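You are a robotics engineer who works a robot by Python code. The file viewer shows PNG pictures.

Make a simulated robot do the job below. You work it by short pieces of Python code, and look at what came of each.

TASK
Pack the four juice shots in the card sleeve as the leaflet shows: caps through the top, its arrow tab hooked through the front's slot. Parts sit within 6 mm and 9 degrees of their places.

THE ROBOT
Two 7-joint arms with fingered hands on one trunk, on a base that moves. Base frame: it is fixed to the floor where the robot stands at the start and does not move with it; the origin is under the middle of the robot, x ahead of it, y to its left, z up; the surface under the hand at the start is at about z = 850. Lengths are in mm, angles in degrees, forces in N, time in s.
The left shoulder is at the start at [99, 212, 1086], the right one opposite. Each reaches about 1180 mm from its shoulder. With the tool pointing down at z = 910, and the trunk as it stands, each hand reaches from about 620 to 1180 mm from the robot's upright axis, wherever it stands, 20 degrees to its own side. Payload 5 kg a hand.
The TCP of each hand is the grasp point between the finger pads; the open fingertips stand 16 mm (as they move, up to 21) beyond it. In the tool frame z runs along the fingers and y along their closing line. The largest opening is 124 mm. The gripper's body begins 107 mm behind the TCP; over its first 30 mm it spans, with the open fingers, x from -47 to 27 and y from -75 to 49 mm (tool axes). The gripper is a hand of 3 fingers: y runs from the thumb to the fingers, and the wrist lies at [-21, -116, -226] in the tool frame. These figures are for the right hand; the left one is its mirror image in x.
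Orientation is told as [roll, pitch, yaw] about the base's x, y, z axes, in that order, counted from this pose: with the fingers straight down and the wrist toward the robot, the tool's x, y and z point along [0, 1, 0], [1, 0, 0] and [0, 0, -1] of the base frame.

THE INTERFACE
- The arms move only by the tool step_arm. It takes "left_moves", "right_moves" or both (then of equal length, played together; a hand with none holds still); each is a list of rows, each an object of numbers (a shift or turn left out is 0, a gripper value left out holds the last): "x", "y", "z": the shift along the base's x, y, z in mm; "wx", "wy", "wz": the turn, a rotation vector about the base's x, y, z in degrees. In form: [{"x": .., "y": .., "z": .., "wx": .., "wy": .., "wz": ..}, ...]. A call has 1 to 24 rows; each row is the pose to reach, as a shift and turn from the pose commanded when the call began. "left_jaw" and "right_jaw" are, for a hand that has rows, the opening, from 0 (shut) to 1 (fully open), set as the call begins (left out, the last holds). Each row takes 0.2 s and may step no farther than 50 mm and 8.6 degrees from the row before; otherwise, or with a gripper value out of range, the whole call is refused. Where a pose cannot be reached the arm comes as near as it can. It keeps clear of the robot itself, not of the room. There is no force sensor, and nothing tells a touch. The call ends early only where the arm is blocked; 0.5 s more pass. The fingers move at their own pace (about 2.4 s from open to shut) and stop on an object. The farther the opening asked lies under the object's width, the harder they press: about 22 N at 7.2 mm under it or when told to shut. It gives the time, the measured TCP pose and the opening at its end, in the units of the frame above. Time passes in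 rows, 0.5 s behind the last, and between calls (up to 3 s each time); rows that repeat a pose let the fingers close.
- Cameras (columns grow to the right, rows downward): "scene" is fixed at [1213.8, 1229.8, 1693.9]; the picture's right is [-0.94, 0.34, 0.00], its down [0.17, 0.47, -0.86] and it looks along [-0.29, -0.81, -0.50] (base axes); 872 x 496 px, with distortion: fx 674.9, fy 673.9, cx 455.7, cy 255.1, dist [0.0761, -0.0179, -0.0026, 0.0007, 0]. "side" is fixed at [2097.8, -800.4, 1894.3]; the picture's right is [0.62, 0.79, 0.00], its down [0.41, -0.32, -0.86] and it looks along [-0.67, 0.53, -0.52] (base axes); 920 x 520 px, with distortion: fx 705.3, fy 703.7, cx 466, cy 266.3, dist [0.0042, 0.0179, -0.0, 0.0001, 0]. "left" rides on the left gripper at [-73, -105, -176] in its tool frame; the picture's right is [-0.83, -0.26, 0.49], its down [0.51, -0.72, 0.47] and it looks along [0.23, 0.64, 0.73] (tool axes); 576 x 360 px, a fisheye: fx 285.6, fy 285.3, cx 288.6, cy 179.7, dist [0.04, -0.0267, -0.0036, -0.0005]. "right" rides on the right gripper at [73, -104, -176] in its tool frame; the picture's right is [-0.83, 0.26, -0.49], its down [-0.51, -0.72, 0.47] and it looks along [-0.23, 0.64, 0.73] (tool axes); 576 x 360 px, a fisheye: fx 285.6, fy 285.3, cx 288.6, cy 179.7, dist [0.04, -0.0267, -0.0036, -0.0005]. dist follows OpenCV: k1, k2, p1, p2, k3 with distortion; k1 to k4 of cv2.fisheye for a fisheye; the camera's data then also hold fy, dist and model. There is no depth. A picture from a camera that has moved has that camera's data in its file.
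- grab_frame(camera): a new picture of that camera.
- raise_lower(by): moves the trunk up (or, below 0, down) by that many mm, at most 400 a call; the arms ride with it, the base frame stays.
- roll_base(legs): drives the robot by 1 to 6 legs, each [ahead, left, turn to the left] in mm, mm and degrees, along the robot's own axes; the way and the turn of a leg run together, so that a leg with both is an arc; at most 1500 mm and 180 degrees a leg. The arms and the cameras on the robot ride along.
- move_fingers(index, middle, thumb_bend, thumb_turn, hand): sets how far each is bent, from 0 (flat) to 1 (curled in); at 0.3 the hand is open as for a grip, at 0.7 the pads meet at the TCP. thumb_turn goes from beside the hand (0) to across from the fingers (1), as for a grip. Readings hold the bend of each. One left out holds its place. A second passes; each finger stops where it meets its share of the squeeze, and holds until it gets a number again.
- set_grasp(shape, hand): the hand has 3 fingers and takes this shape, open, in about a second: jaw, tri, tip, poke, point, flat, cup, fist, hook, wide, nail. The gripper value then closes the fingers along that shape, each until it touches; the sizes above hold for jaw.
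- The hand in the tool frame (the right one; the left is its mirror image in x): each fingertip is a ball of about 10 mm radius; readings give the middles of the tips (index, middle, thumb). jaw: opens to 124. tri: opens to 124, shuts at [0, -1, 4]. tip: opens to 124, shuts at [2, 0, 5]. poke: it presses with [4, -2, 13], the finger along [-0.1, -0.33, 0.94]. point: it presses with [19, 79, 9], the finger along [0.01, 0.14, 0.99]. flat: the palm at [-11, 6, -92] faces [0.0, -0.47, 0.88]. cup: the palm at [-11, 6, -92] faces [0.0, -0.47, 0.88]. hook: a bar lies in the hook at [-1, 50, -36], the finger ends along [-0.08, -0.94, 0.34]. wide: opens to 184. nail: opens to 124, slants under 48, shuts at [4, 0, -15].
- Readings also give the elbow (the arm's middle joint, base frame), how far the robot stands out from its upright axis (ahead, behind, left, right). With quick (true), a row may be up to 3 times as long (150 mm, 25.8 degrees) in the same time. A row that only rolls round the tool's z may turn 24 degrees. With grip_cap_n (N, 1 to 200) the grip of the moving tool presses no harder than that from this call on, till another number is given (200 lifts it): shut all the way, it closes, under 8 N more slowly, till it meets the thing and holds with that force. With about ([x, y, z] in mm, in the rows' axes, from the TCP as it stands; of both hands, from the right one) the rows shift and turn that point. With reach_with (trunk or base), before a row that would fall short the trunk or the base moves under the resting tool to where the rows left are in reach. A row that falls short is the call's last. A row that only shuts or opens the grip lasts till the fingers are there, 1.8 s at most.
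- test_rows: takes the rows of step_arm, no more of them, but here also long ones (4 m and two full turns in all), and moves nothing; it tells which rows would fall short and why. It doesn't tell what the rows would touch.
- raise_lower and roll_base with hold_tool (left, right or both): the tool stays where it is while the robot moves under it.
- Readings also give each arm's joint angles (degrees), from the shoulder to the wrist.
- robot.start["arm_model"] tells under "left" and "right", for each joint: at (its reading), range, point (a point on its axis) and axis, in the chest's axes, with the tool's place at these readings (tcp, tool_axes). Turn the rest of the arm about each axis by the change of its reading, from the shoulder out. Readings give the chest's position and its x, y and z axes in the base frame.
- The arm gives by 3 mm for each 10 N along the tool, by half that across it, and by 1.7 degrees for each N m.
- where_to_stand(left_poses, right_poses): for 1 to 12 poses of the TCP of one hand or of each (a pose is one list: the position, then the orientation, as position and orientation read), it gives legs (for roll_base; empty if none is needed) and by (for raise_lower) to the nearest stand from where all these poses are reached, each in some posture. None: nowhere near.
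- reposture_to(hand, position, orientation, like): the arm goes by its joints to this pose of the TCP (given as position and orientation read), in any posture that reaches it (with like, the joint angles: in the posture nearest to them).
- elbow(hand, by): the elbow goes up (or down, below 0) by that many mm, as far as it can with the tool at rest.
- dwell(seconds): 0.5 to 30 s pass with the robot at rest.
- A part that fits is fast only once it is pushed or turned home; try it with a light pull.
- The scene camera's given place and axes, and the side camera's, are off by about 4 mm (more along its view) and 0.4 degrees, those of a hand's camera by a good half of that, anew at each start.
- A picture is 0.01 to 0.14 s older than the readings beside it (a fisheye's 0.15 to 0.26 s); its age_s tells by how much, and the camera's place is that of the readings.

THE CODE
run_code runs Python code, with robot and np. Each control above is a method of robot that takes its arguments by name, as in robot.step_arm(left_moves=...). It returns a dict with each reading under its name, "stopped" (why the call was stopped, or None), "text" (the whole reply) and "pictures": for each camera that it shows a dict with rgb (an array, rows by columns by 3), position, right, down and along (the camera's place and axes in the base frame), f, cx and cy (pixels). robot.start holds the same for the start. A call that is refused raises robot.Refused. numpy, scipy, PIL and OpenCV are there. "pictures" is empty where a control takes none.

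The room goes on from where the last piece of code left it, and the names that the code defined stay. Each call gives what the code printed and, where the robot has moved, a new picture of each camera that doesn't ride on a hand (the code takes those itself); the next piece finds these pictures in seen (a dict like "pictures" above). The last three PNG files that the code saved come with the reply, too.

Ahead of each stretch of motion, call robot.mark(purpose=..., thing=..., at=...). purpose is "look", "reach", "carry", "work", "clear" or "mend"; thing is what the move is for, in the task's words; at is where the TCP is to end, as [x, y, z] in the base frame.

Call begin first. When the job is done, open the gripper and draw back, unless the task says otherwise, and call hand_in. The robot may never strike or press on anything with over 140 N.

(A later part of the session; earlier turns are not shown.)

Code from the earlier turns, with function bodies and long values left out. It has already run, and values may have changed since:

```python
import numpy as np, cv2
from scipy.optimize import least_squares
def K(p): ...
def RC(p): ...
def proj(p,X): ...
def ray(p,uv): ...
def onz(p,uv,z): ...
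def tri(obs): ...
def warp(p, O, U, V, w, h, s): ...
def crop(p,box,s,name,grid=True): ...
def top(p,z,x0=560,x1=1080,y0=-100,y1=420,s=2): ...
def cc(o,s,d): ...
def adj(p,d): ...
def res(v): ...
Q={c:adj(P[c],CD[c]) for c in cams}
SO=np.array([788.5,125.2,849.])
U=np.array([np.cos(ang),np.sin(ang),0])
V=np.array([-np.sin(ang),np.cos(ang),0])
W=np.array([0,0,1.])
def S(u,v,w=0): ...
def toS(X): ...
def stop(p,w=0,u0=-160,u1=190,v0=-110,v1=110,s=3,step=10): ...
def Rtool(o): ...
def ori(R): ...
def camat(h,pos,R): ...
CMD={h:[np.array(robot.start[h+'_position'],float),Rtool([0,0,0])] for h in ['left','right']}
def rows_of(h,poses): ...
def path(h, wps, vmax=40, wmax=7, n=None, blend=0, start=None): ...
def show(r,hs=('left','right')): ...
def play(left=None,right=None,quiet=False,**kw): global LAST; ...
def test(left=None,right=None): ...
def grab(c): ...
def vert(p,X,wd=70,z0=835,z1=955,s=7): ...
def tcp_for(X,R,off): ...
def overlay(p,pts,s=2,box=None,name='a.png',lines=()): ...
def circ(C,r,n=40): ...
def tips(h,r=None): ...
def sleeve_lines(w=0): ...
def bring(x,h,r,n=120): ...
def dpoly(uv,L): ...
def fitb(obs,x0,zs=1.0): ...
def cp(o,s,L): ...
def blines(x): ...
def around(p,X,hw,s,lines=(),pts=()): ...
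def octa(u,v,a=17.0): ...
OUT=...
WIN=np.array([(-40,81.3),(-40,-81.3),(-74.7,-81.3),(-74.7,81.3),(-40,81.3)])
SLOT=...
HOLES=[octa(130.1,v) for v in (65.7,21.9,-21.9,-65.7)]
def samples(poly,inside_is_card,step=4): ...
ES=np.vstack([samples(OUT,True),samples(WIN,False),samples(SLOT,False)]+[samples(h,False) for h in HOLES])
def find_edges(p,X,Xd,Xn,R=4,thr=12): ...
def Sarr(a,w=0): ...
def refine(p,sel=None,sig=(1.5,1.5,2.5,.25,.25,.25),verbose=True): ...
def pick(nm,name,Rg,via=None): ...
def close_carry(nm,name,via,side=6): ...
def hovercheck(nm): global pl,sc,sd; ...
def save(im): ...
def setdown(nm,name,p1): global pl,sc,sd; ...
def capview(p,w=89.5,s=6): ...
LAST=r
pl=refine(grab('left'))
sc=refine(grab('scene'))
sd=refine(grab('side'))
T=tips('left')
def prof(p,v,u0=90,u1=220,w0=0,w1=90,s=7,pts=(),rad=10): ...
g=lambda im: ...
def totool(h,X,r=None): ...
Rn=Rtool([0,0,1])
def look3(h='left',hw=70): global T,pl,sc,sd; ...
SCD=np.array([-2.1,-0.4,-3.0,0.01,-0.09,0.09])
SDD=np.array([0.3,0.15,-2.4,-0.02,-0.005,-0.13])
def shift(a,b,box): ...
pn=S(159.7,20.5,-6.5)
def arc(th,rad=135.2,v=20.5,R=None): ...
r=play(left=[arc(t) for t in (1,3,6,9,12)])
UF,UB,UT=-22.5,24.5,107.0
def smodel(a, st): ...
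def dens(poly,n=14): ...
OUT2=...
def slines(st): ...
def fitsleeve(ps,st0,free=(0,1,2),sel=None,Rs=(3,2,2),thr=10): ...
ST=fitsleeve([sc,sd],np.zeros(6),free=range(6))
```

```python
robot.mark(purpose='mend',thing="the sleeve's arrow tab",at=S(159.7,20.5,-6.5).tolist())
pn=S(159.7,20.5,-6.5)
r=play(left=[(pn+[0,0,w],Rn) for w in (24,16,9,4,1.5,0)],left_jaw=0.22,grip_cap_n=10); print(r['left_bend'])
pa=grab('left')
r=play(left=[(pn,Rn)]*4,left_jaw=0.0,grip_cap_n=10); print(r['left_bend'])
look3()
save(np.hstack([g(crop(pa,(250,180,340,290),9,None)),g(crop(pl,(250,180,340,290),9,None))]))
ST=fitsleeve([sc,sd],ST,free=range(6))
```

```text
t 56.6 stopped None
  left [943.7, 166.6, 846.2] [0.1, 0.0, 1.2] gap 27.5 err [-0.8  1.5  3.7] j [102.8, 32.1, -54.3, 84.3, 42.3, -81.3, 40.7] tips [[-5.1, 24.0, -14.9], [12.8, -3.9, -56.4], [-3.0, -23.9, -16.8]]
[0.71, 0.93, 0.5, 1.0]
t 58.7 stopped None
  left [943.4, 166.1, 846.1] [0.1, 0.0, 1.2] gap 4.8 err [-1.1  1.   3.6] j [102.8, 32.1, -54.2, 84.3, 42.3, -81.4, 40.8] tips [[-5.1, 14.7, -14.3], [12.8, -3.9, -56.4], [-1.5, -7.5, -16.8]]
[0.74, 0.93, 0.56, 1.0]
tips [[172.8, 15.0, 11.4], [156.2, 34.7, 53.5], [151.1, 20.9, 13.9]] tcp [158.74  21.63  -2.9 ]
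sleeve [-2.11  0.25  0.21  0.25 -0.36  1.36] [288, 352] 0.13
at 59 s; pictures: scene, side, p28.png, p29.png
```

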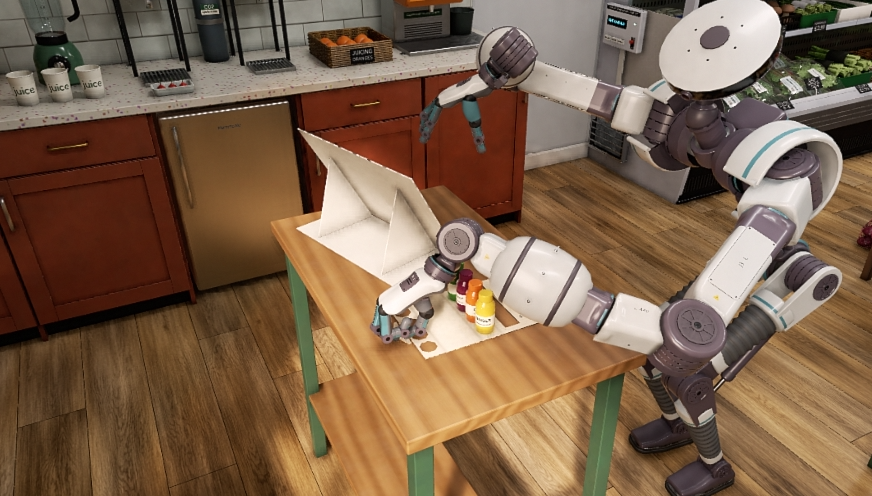

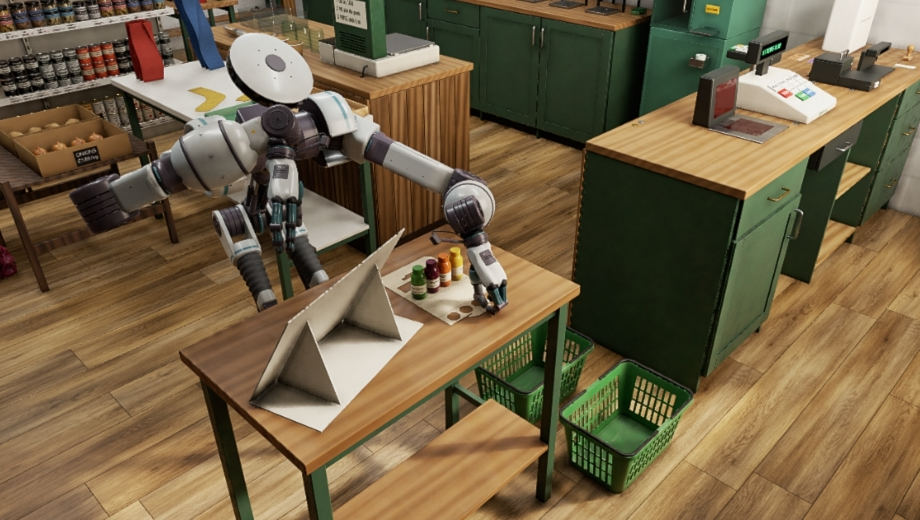

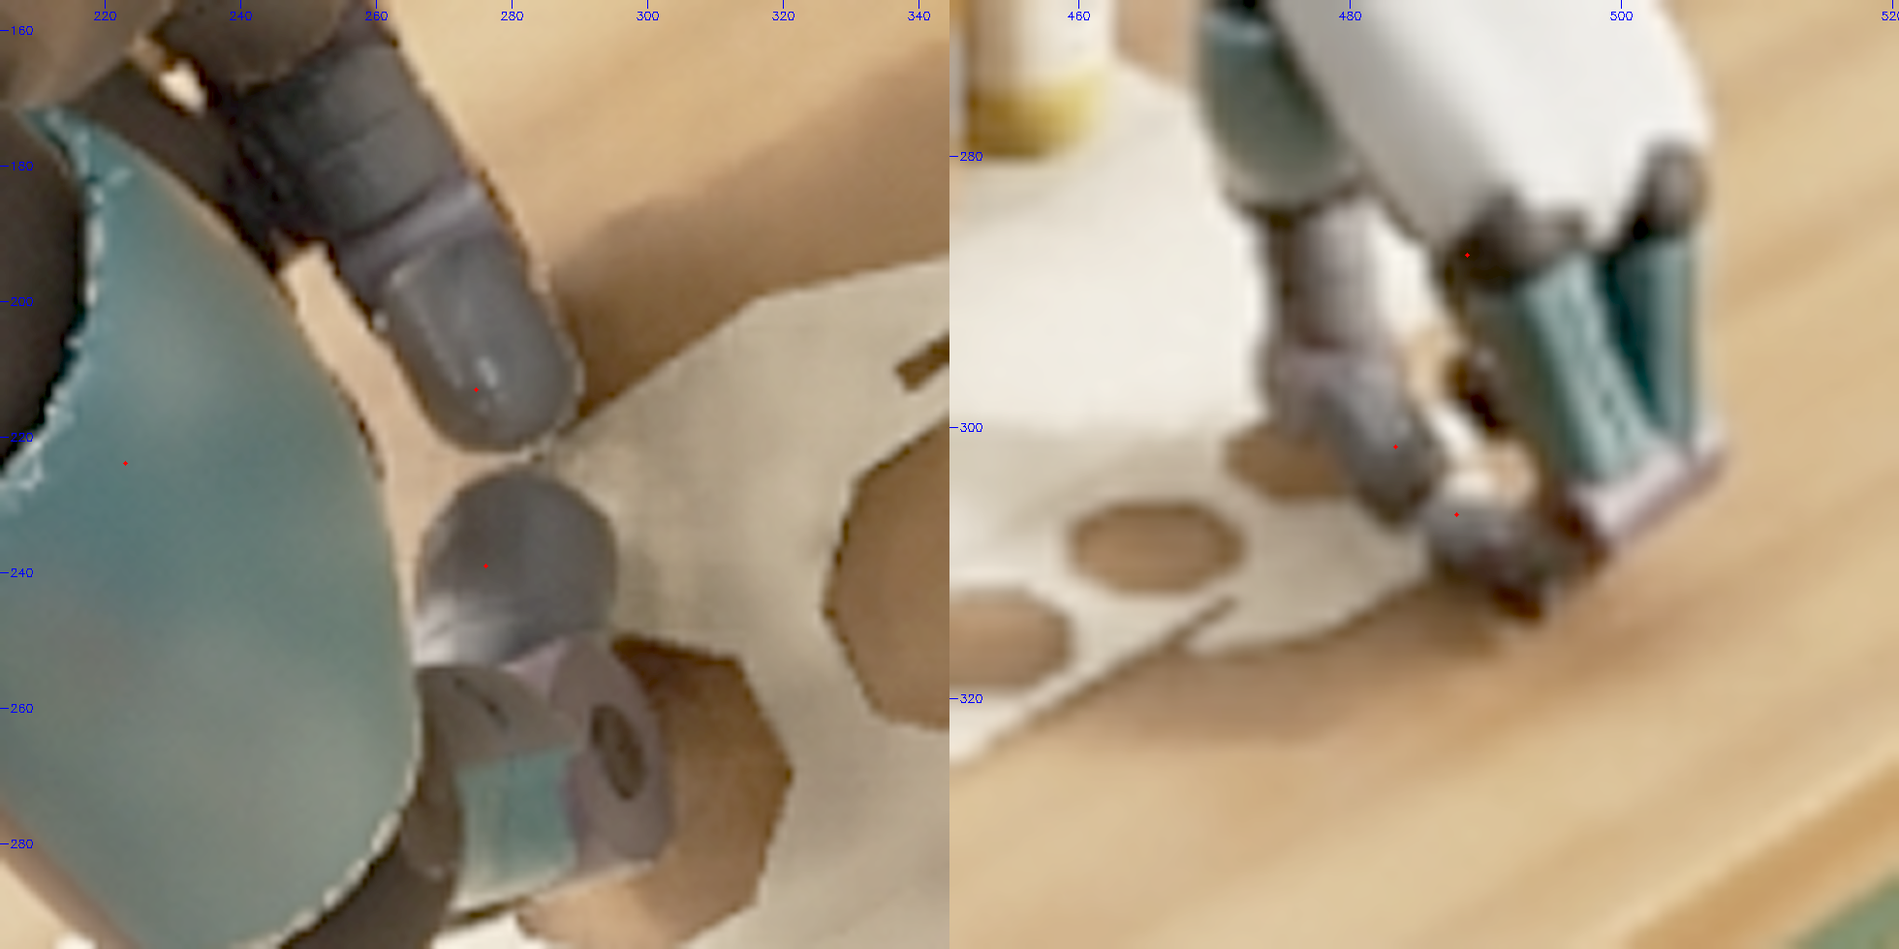

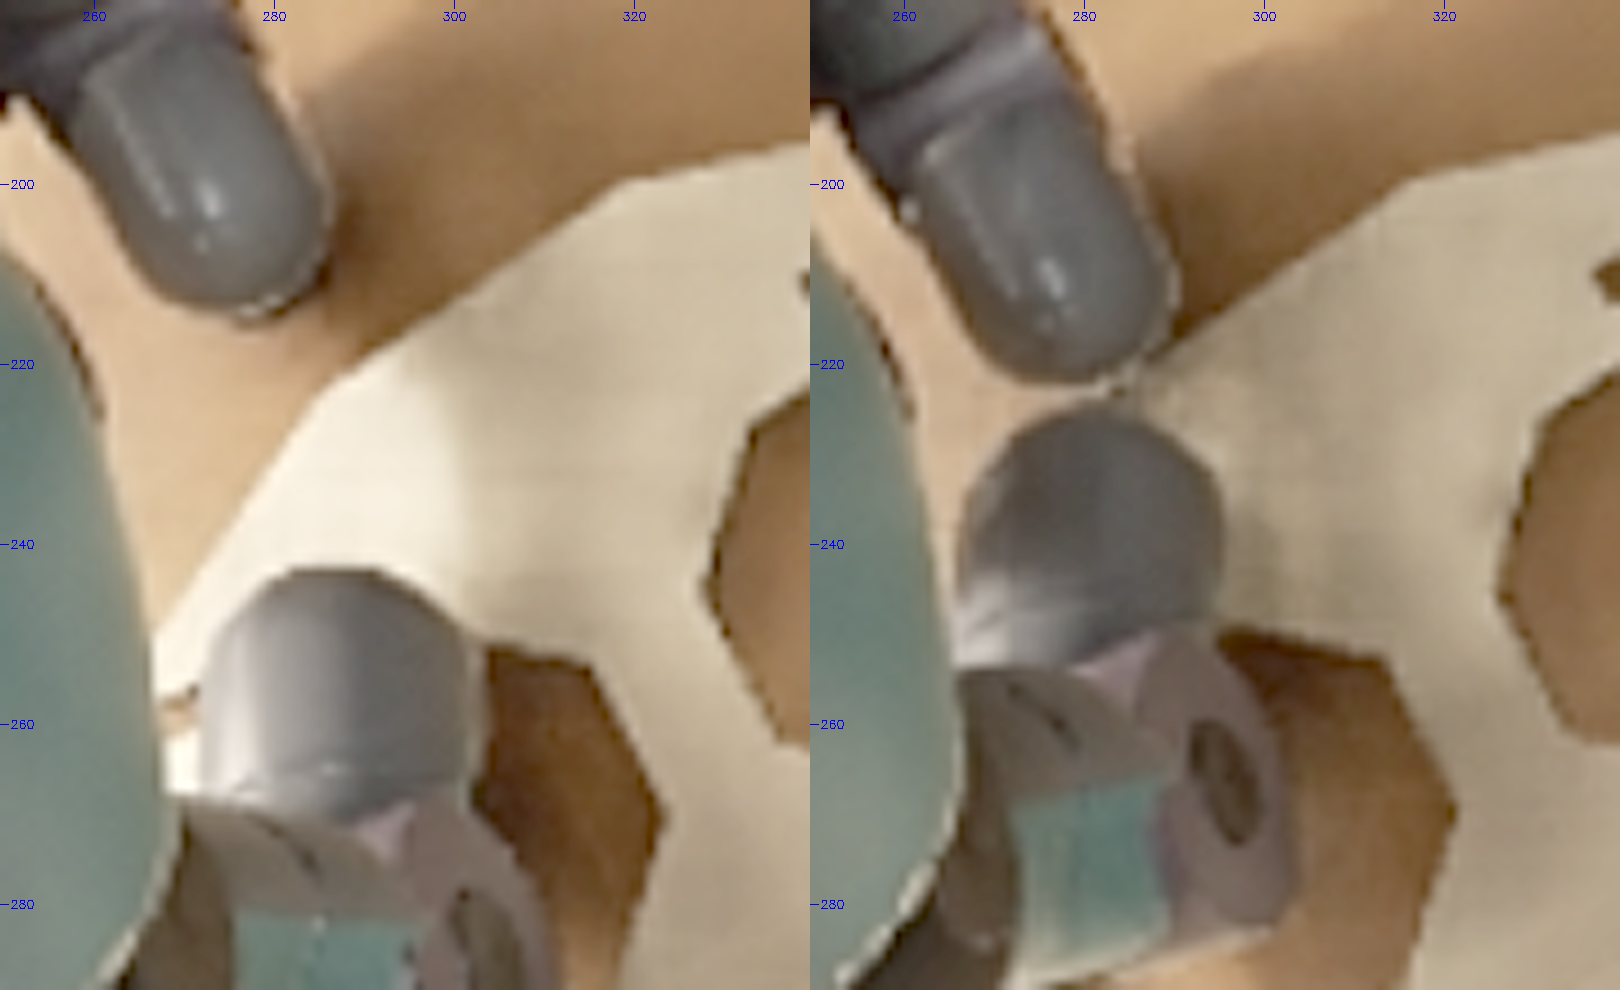

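```python
r=play(left=[(pn-U*d,Rn) for d in (0,0.5,2,4,6,8,10,12,14,15)],left_jaw=0.22); print(r['left_bend'])
look3()
save(np.hstack([g(crop(pa,(250,180,340,290),9,None)),g(crop(pl,(250,180,340,290),9,None))]))
ST=fitsleeve([sc,sd],ST,free=range(6),Rs=(4,3,2,2))
```

```text
t 61.7 stopped None
  left [931.2, 164.7, 845.8] [-0.1, -0.3, 1.2] gap 28.9 err [1.6 1.4 3.3] j [101.9, 33.2, -53.9, 87.2, 42.0, -82.2, 42.1] tips [[-4.2, 24.7, -13.9], [13.0, -4.2, -57.5], [-3.6, -24.8, -15.8]]
[0.71, 0.93, 0.5, 1.0]
tips [[170.5, 15.1, 10.8], [143.3, 35.2, 54.3], [121.3, 20.7, 12.5]] tcp [146.46  21.74  -3.2 ]
sleeve [-3.88  0.11  0.4   0.2  -0.21  0.85] [313, 361] 0.13
at 62 s; pictures: scene, side, p30.png, p31.png
```

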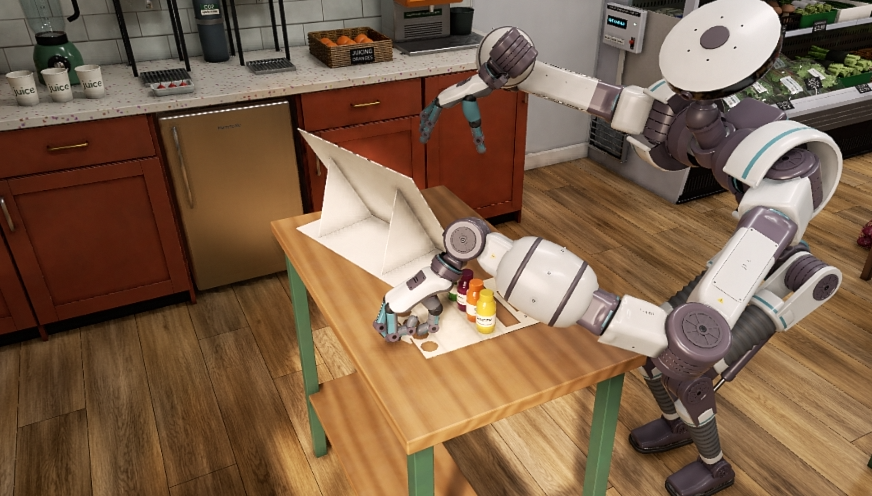

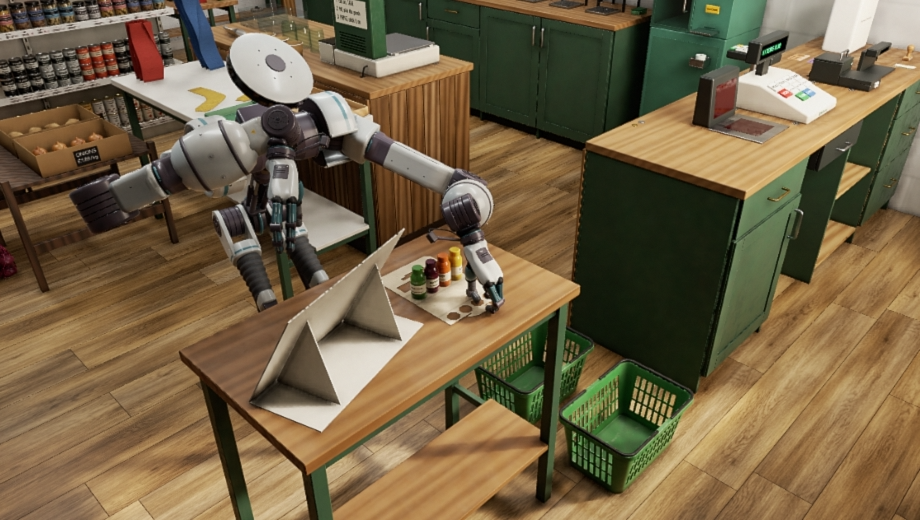

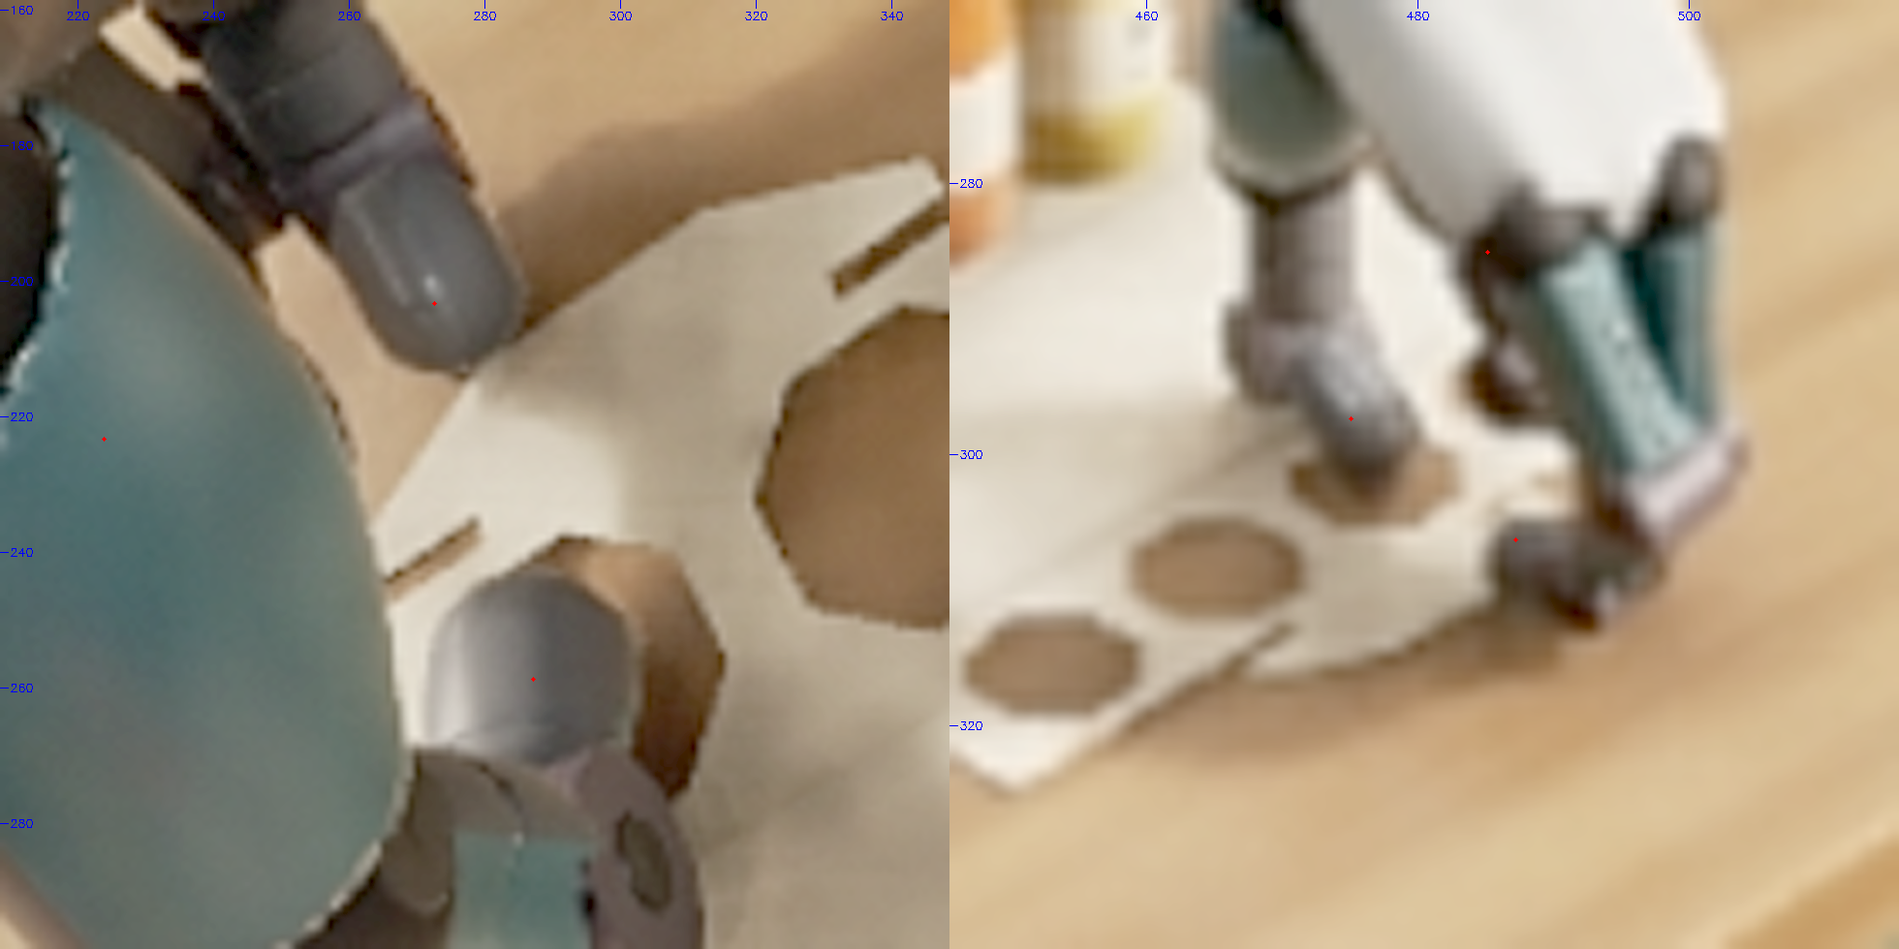

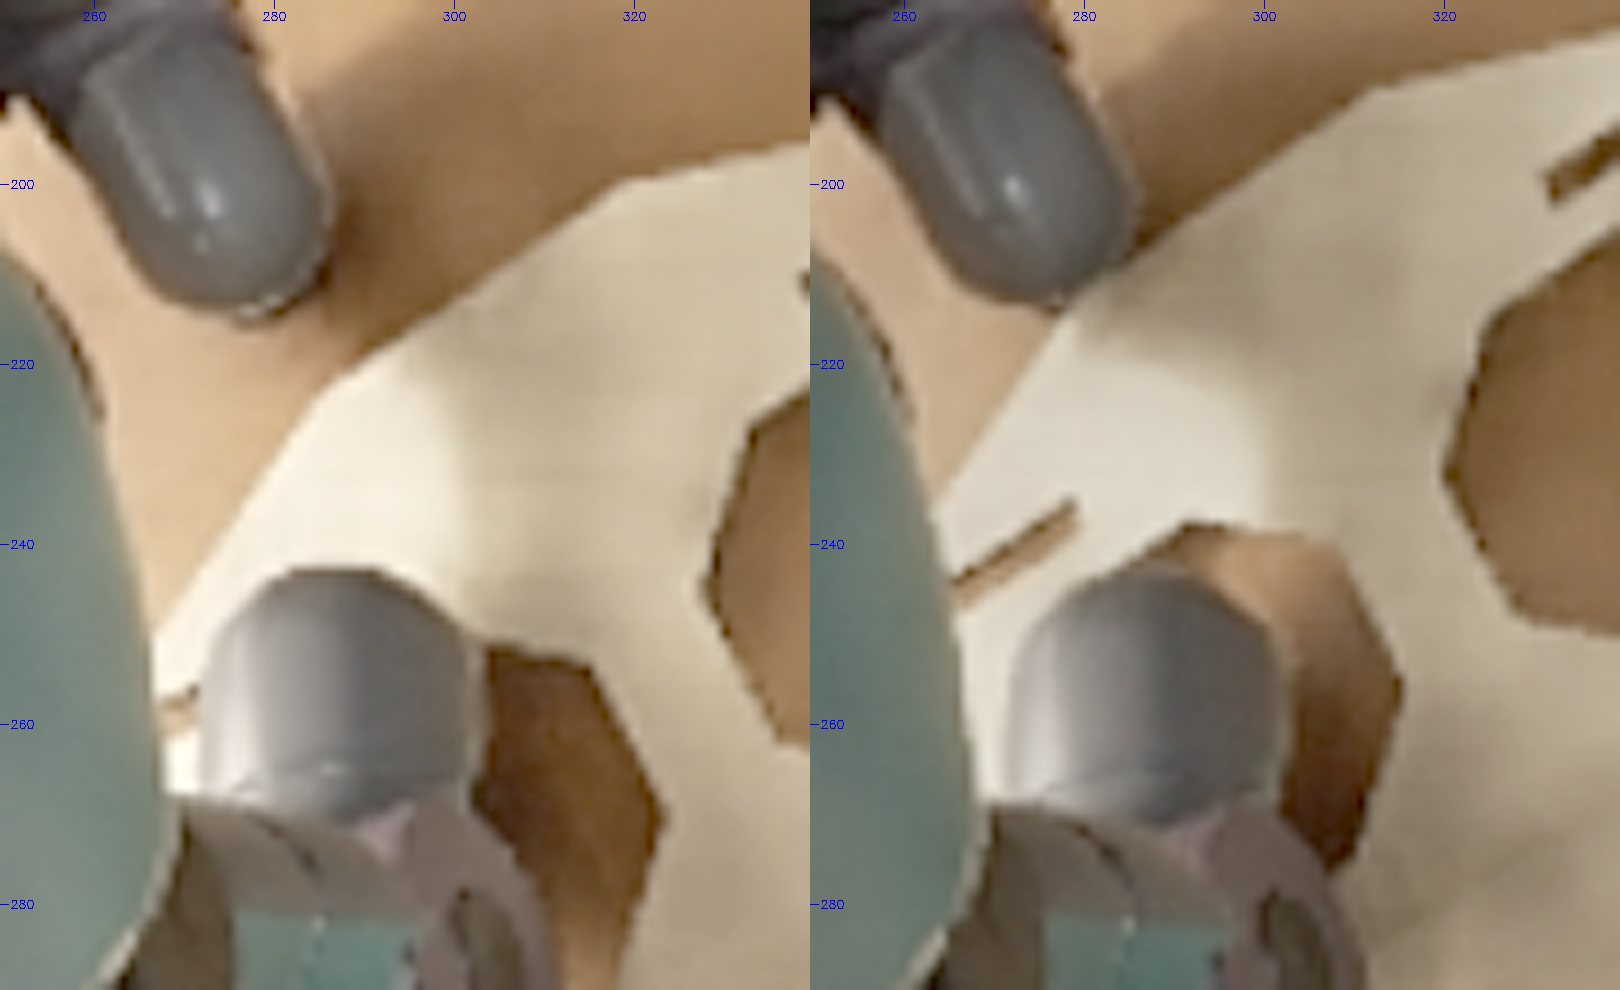

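```python
p0=CMD['left'][0]; pa=pl
robot.mark(purpose='work',thing="the sleeve's back and top",at=(p0+[0,0,12]).tolist())
r=play(left=[(p0-U*a+W*b,Rn) for a,b in [(0,1),(0.2,2),(0.5,3),(0.9,4),(1.3,5),(1.7,6),(2.1,7.5),(2.5,9),(3,11)]]); print(r['left_bend'])
look3()
save(np.hstack([g(crop(pa,(250,180,340,290),9,None)),g(crop(pl,(250,180,340,290),9,None))]))
ST=fitsleeve([sc,sd],ST,free=range(6),Rs=(4,3,2,2))
```

```text
t 63.9 stopped None
  left [929.2, 163.5, 853.6] [0.0, 0.1, 1.2] gap 27.7 err [2.6 0.6 0.1] j [102.3, 33.2, -53.6, 87.7, 42.5, -83.3, 42.0] tips [[-4.0, 22.9, -15.2], [13.0, -4.2, -57.5], [-3.6, -24.8, -15.8]]
[0.71, 0.93, 0.5, 1.0]
tips [[166.7, 14.5, 19.8], [141.6, 34.1, 62.1], [119.3, 19.7, 20.4]] tcp [144.33  20.79   4.6 ]
sleeve [-9.65 -0.26  0.54  0.18  1.98  2.54] [321, 367] 0.14
at 64 s; pictures: scene, side, p32.png, p33.png
```

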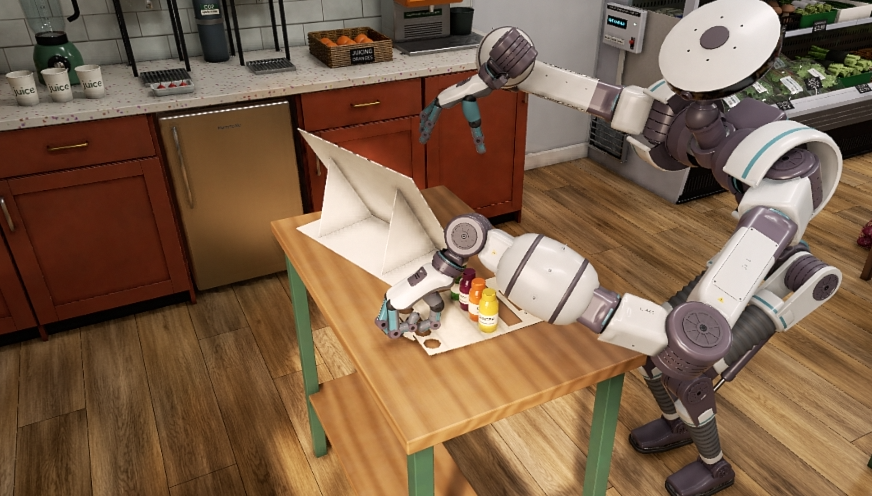

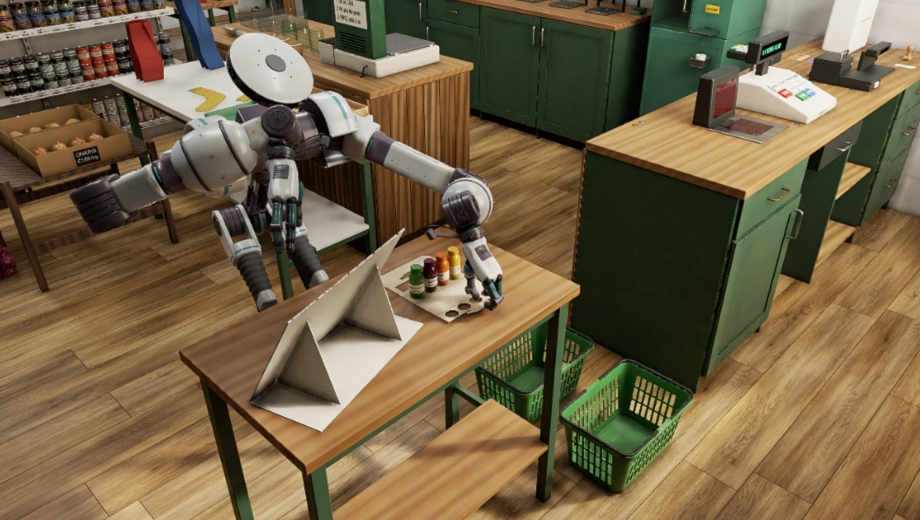

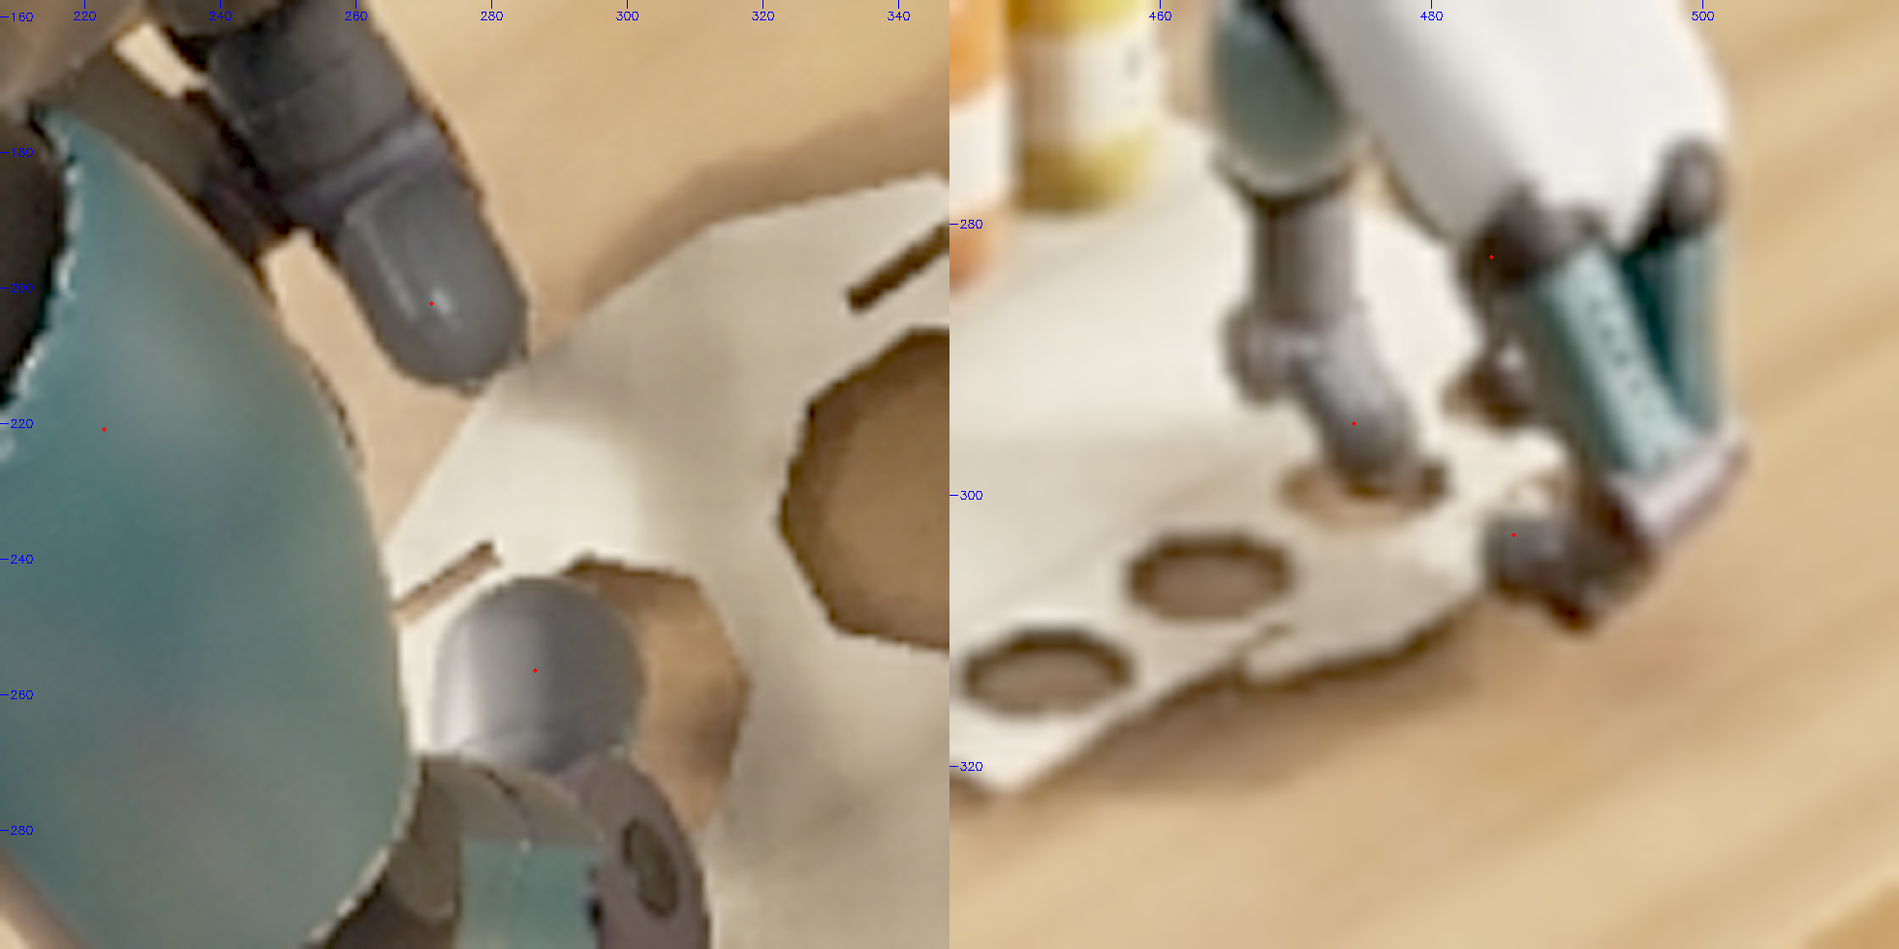

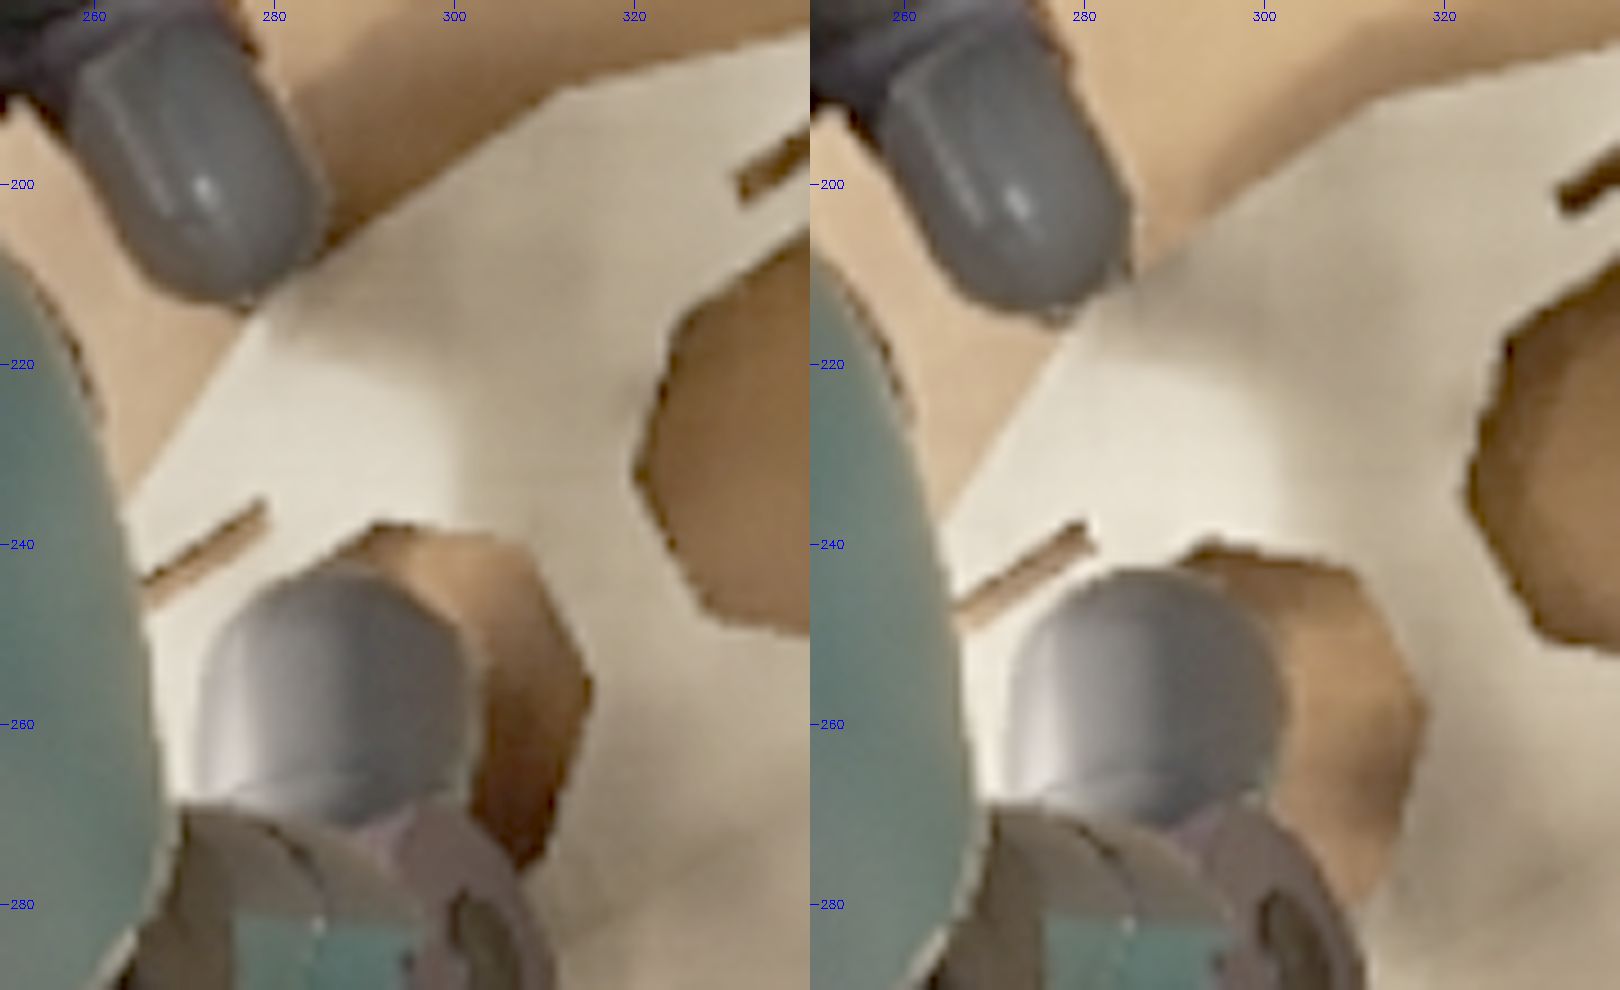

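```python
pA=CMD['left'][0].copy(); uh=UB+ST[0]
def tipat(phi):
    r=149.5-0.12*(phi-2.8)-0.0015*(phi**2-2.8**2); t=np.radians(phi); return np.array([r*np.cos(t),r*np.sin(t)])
def arcp(phi):
    d=tipat(phi)-tipat(2.8); return (pA+d[0]*U+d[1]*W,Rn)
robot.mark(purpose='work',thing="the sleeve's back and top",at=arcp(40)[0].tolist())
r=play(left=[arcp(f) for f in (3.5,4.7,6.3,8.3,10.7,13.5,16.5,20,23.5,27,30.5,34,37,39,40)]); print(r['left_elbow'])
def lookS(st,h='left',C=None):
    global pl,sc,sd,T
    pl=grab(h); sc=adj(grab('scene'),SCD); sd=adj(grab('side'),SDD); T=tips(h)
    print('tips',toS(T).round(1).tolist(),'tcp',toS(LAST[h+'_position']))
    L=slines(st); C=S(st[0]+20,st[1],50) if C is None else C
    save(np.hstack([around(sc,C,95,5,L,T),around(sd,C,68,7,L,T)[:950,:950]]))
    save(overlay(pl,T,s=3,lines=L,name=None))
st=ST.copy(); st[4:]=[27,30]
lookS(st)
```

```text
t 67.2 stopped None
  left [887.0, 158.8, 938.7] [0.0, 0.0, 1.2] gap 27.7 err [0.1 0.8 0.8] j [106.4, 34.7, -51.2, 94.6, 46.0, -92.0, 44.1] tips [[-4.6, 23.8, -14.0], [13.0, -4.2, -57.5], [-3.6, -24.8, -15.8]]
[494.3, 460.9, 970.7]
tips [[125.1, 14.3, 103.7], [99.0, 34.7, 147.2], [76.8, 20.2, 105.5]] tcp [101.87  21.29  89.7 ]
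at 67 s; pictures: scene, side, p34.png, p35.png
```

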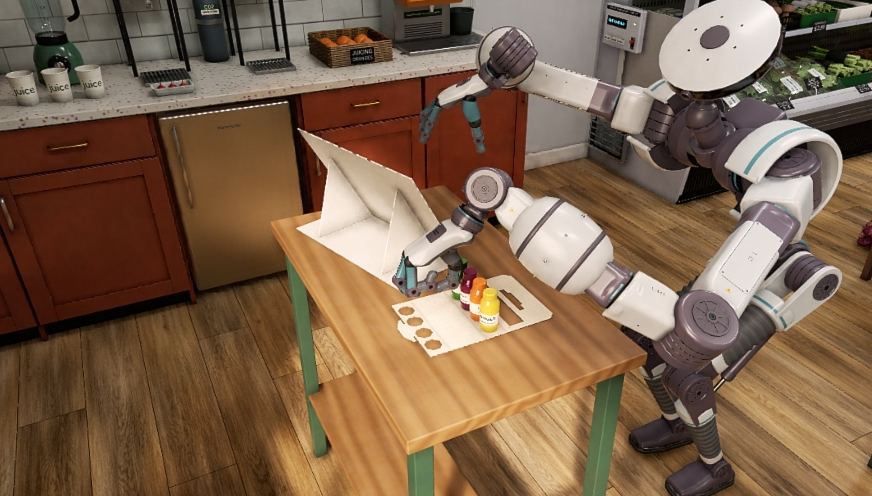

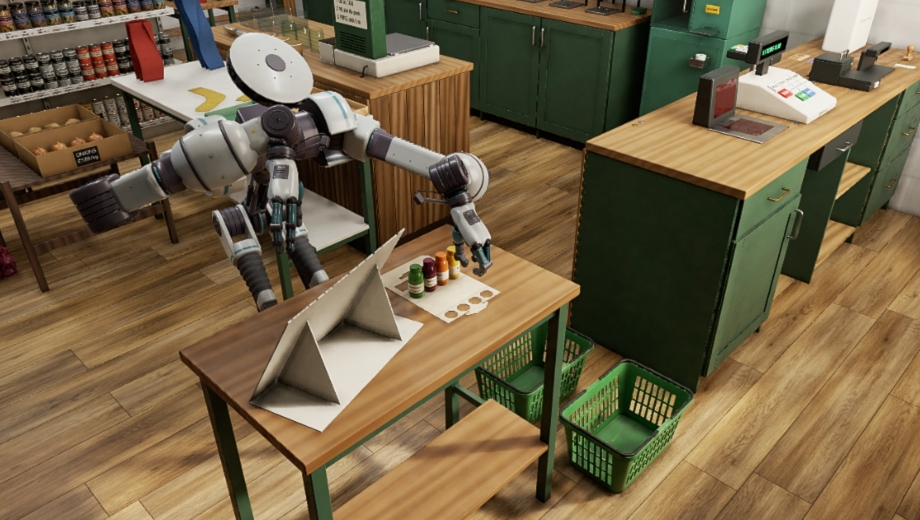

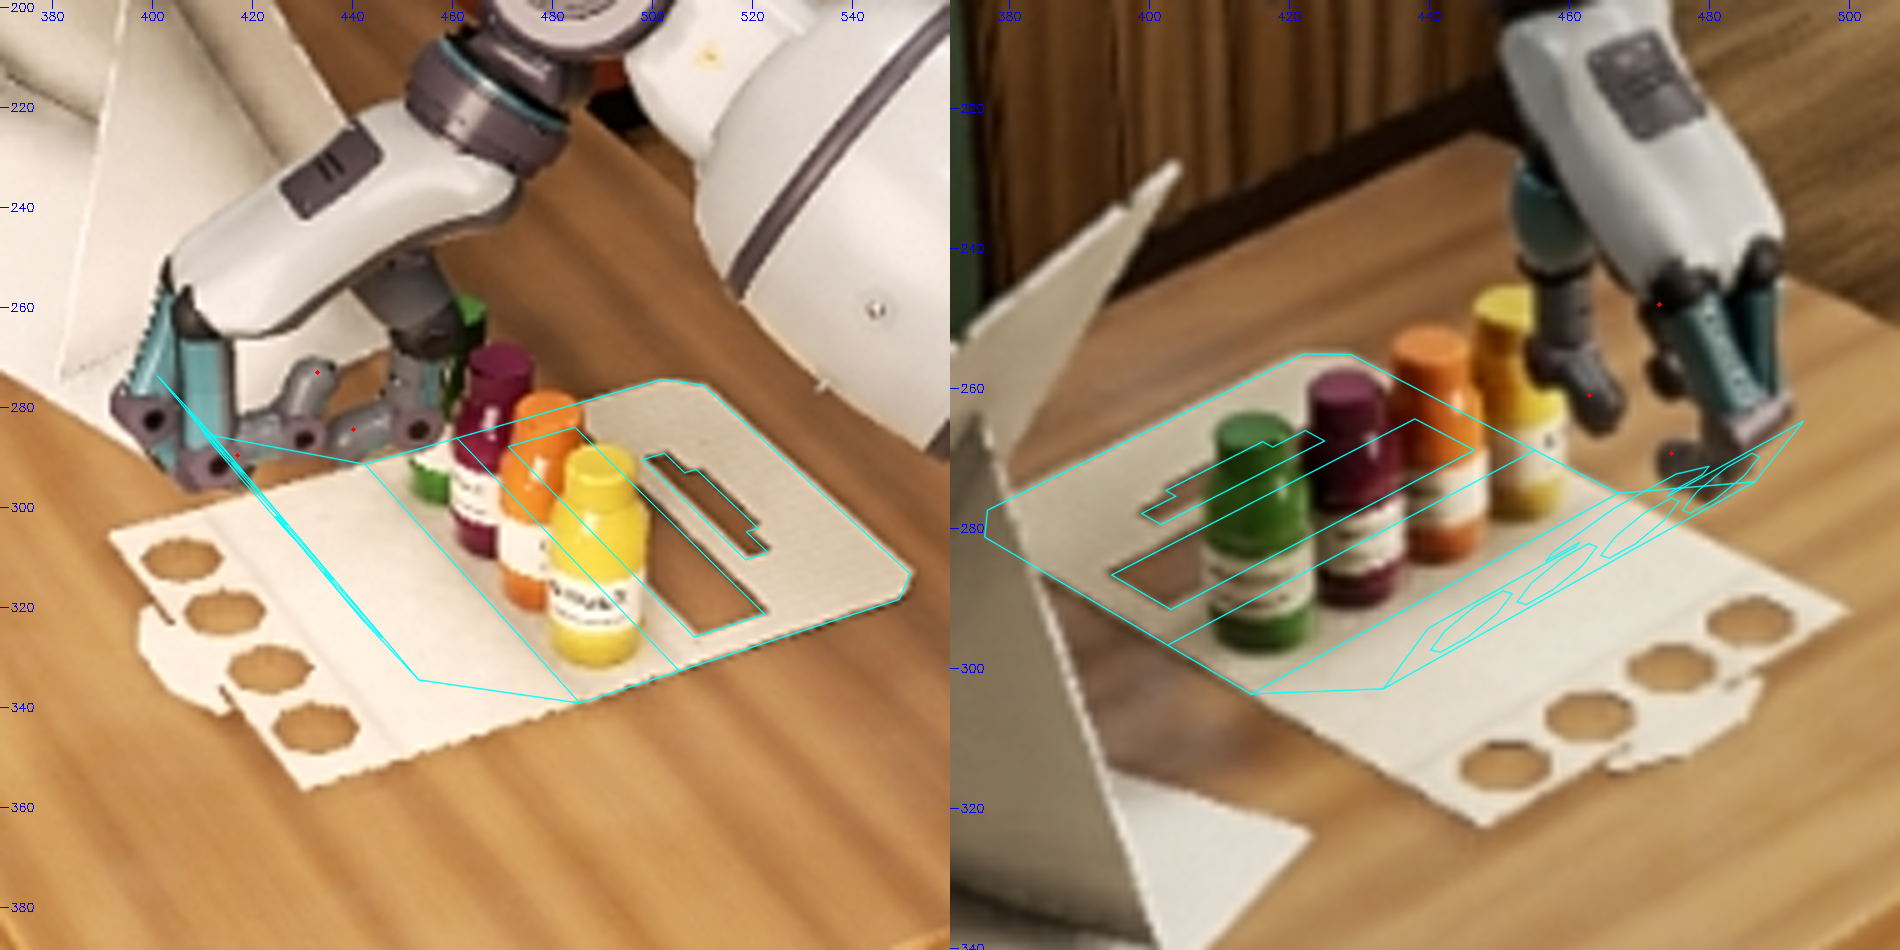

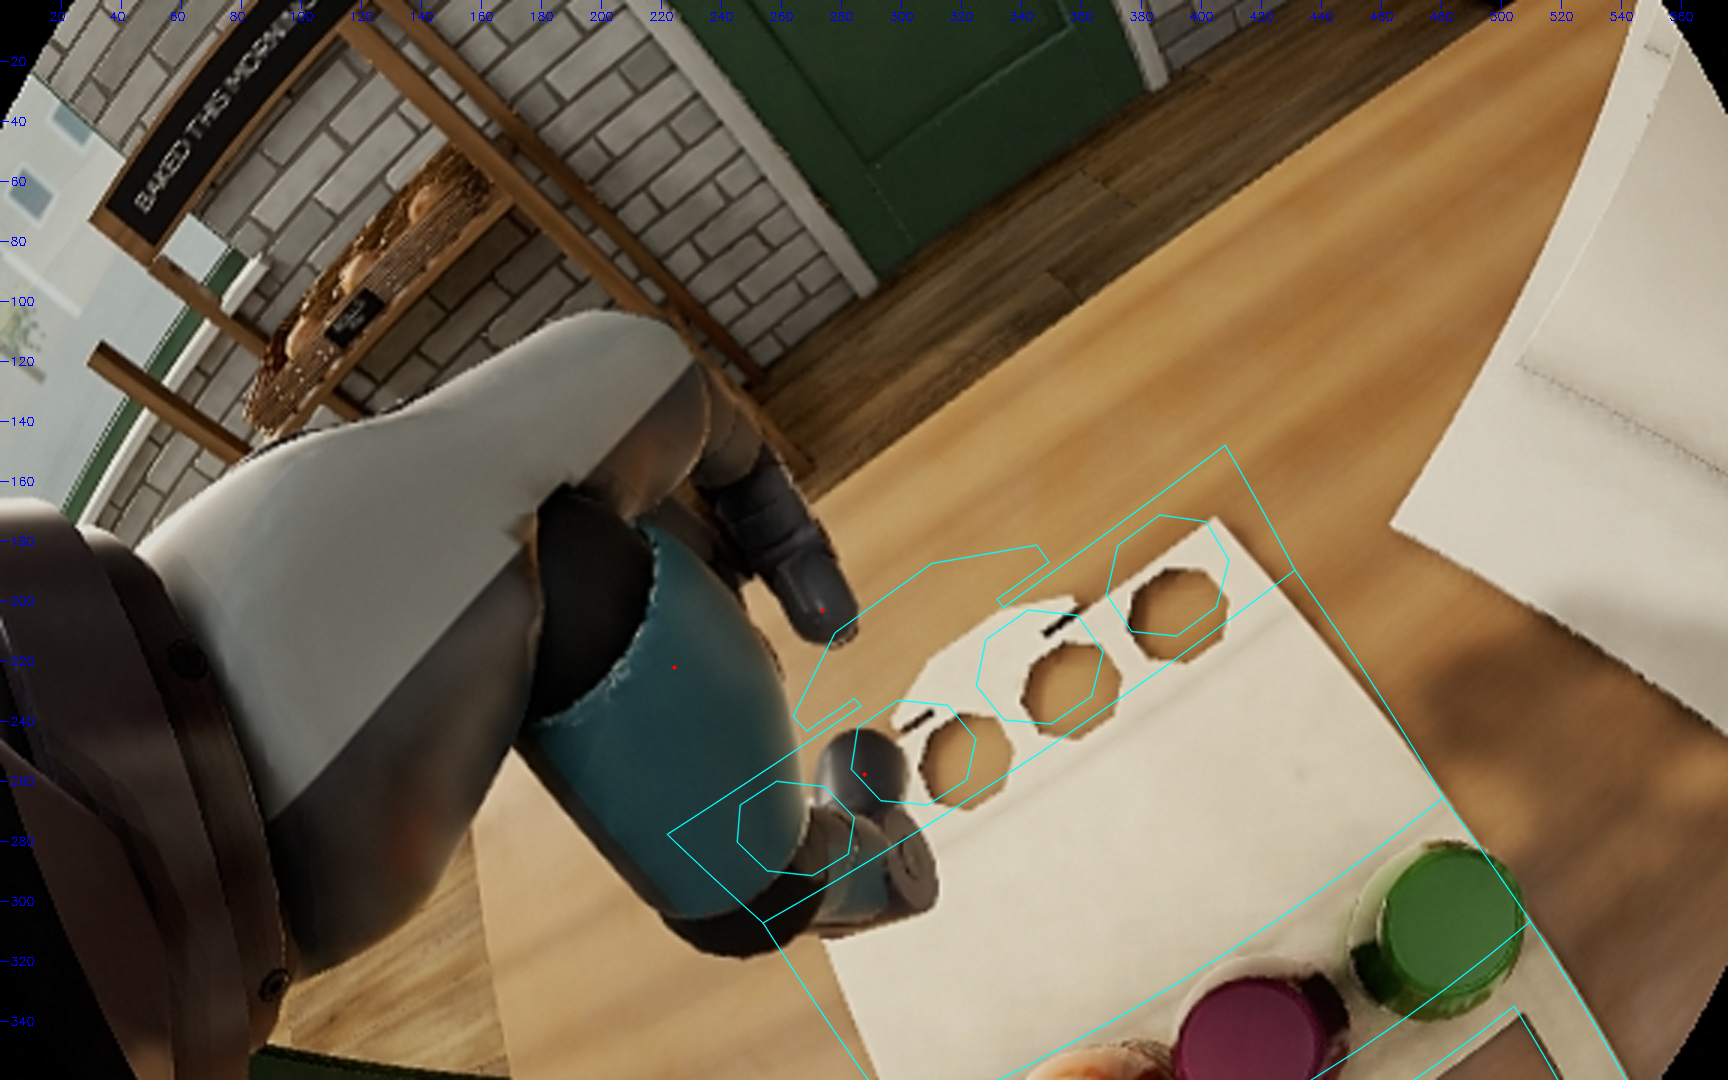

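```python
st=ST.copy(); st[4:]=[0,1]
ST=fitsleeve([sc,sd],st,free=range(6),Rs=(3,2,2))
print(fitsleeve([pl],ST,free=(0,1,2,4,5),Rs=(4,2,2)))
save(np.hstack([g(crop(pl,(280,160,430,290),7,None)),g(crop(sd,(440,275,515,340),14,None))]))
```

```text
sleeve [-12.06  -0.47   0.63   0.13   0.27   1.67] [447, 407] 0.13
sleeve [-13.83  -0.91   0.72   0.13   2.66  -3.38] [209] 0.24
[-13.83  -0.91   0.72   0.13   2.66  -3.38]
at 67 s; pictures: p36.png
```

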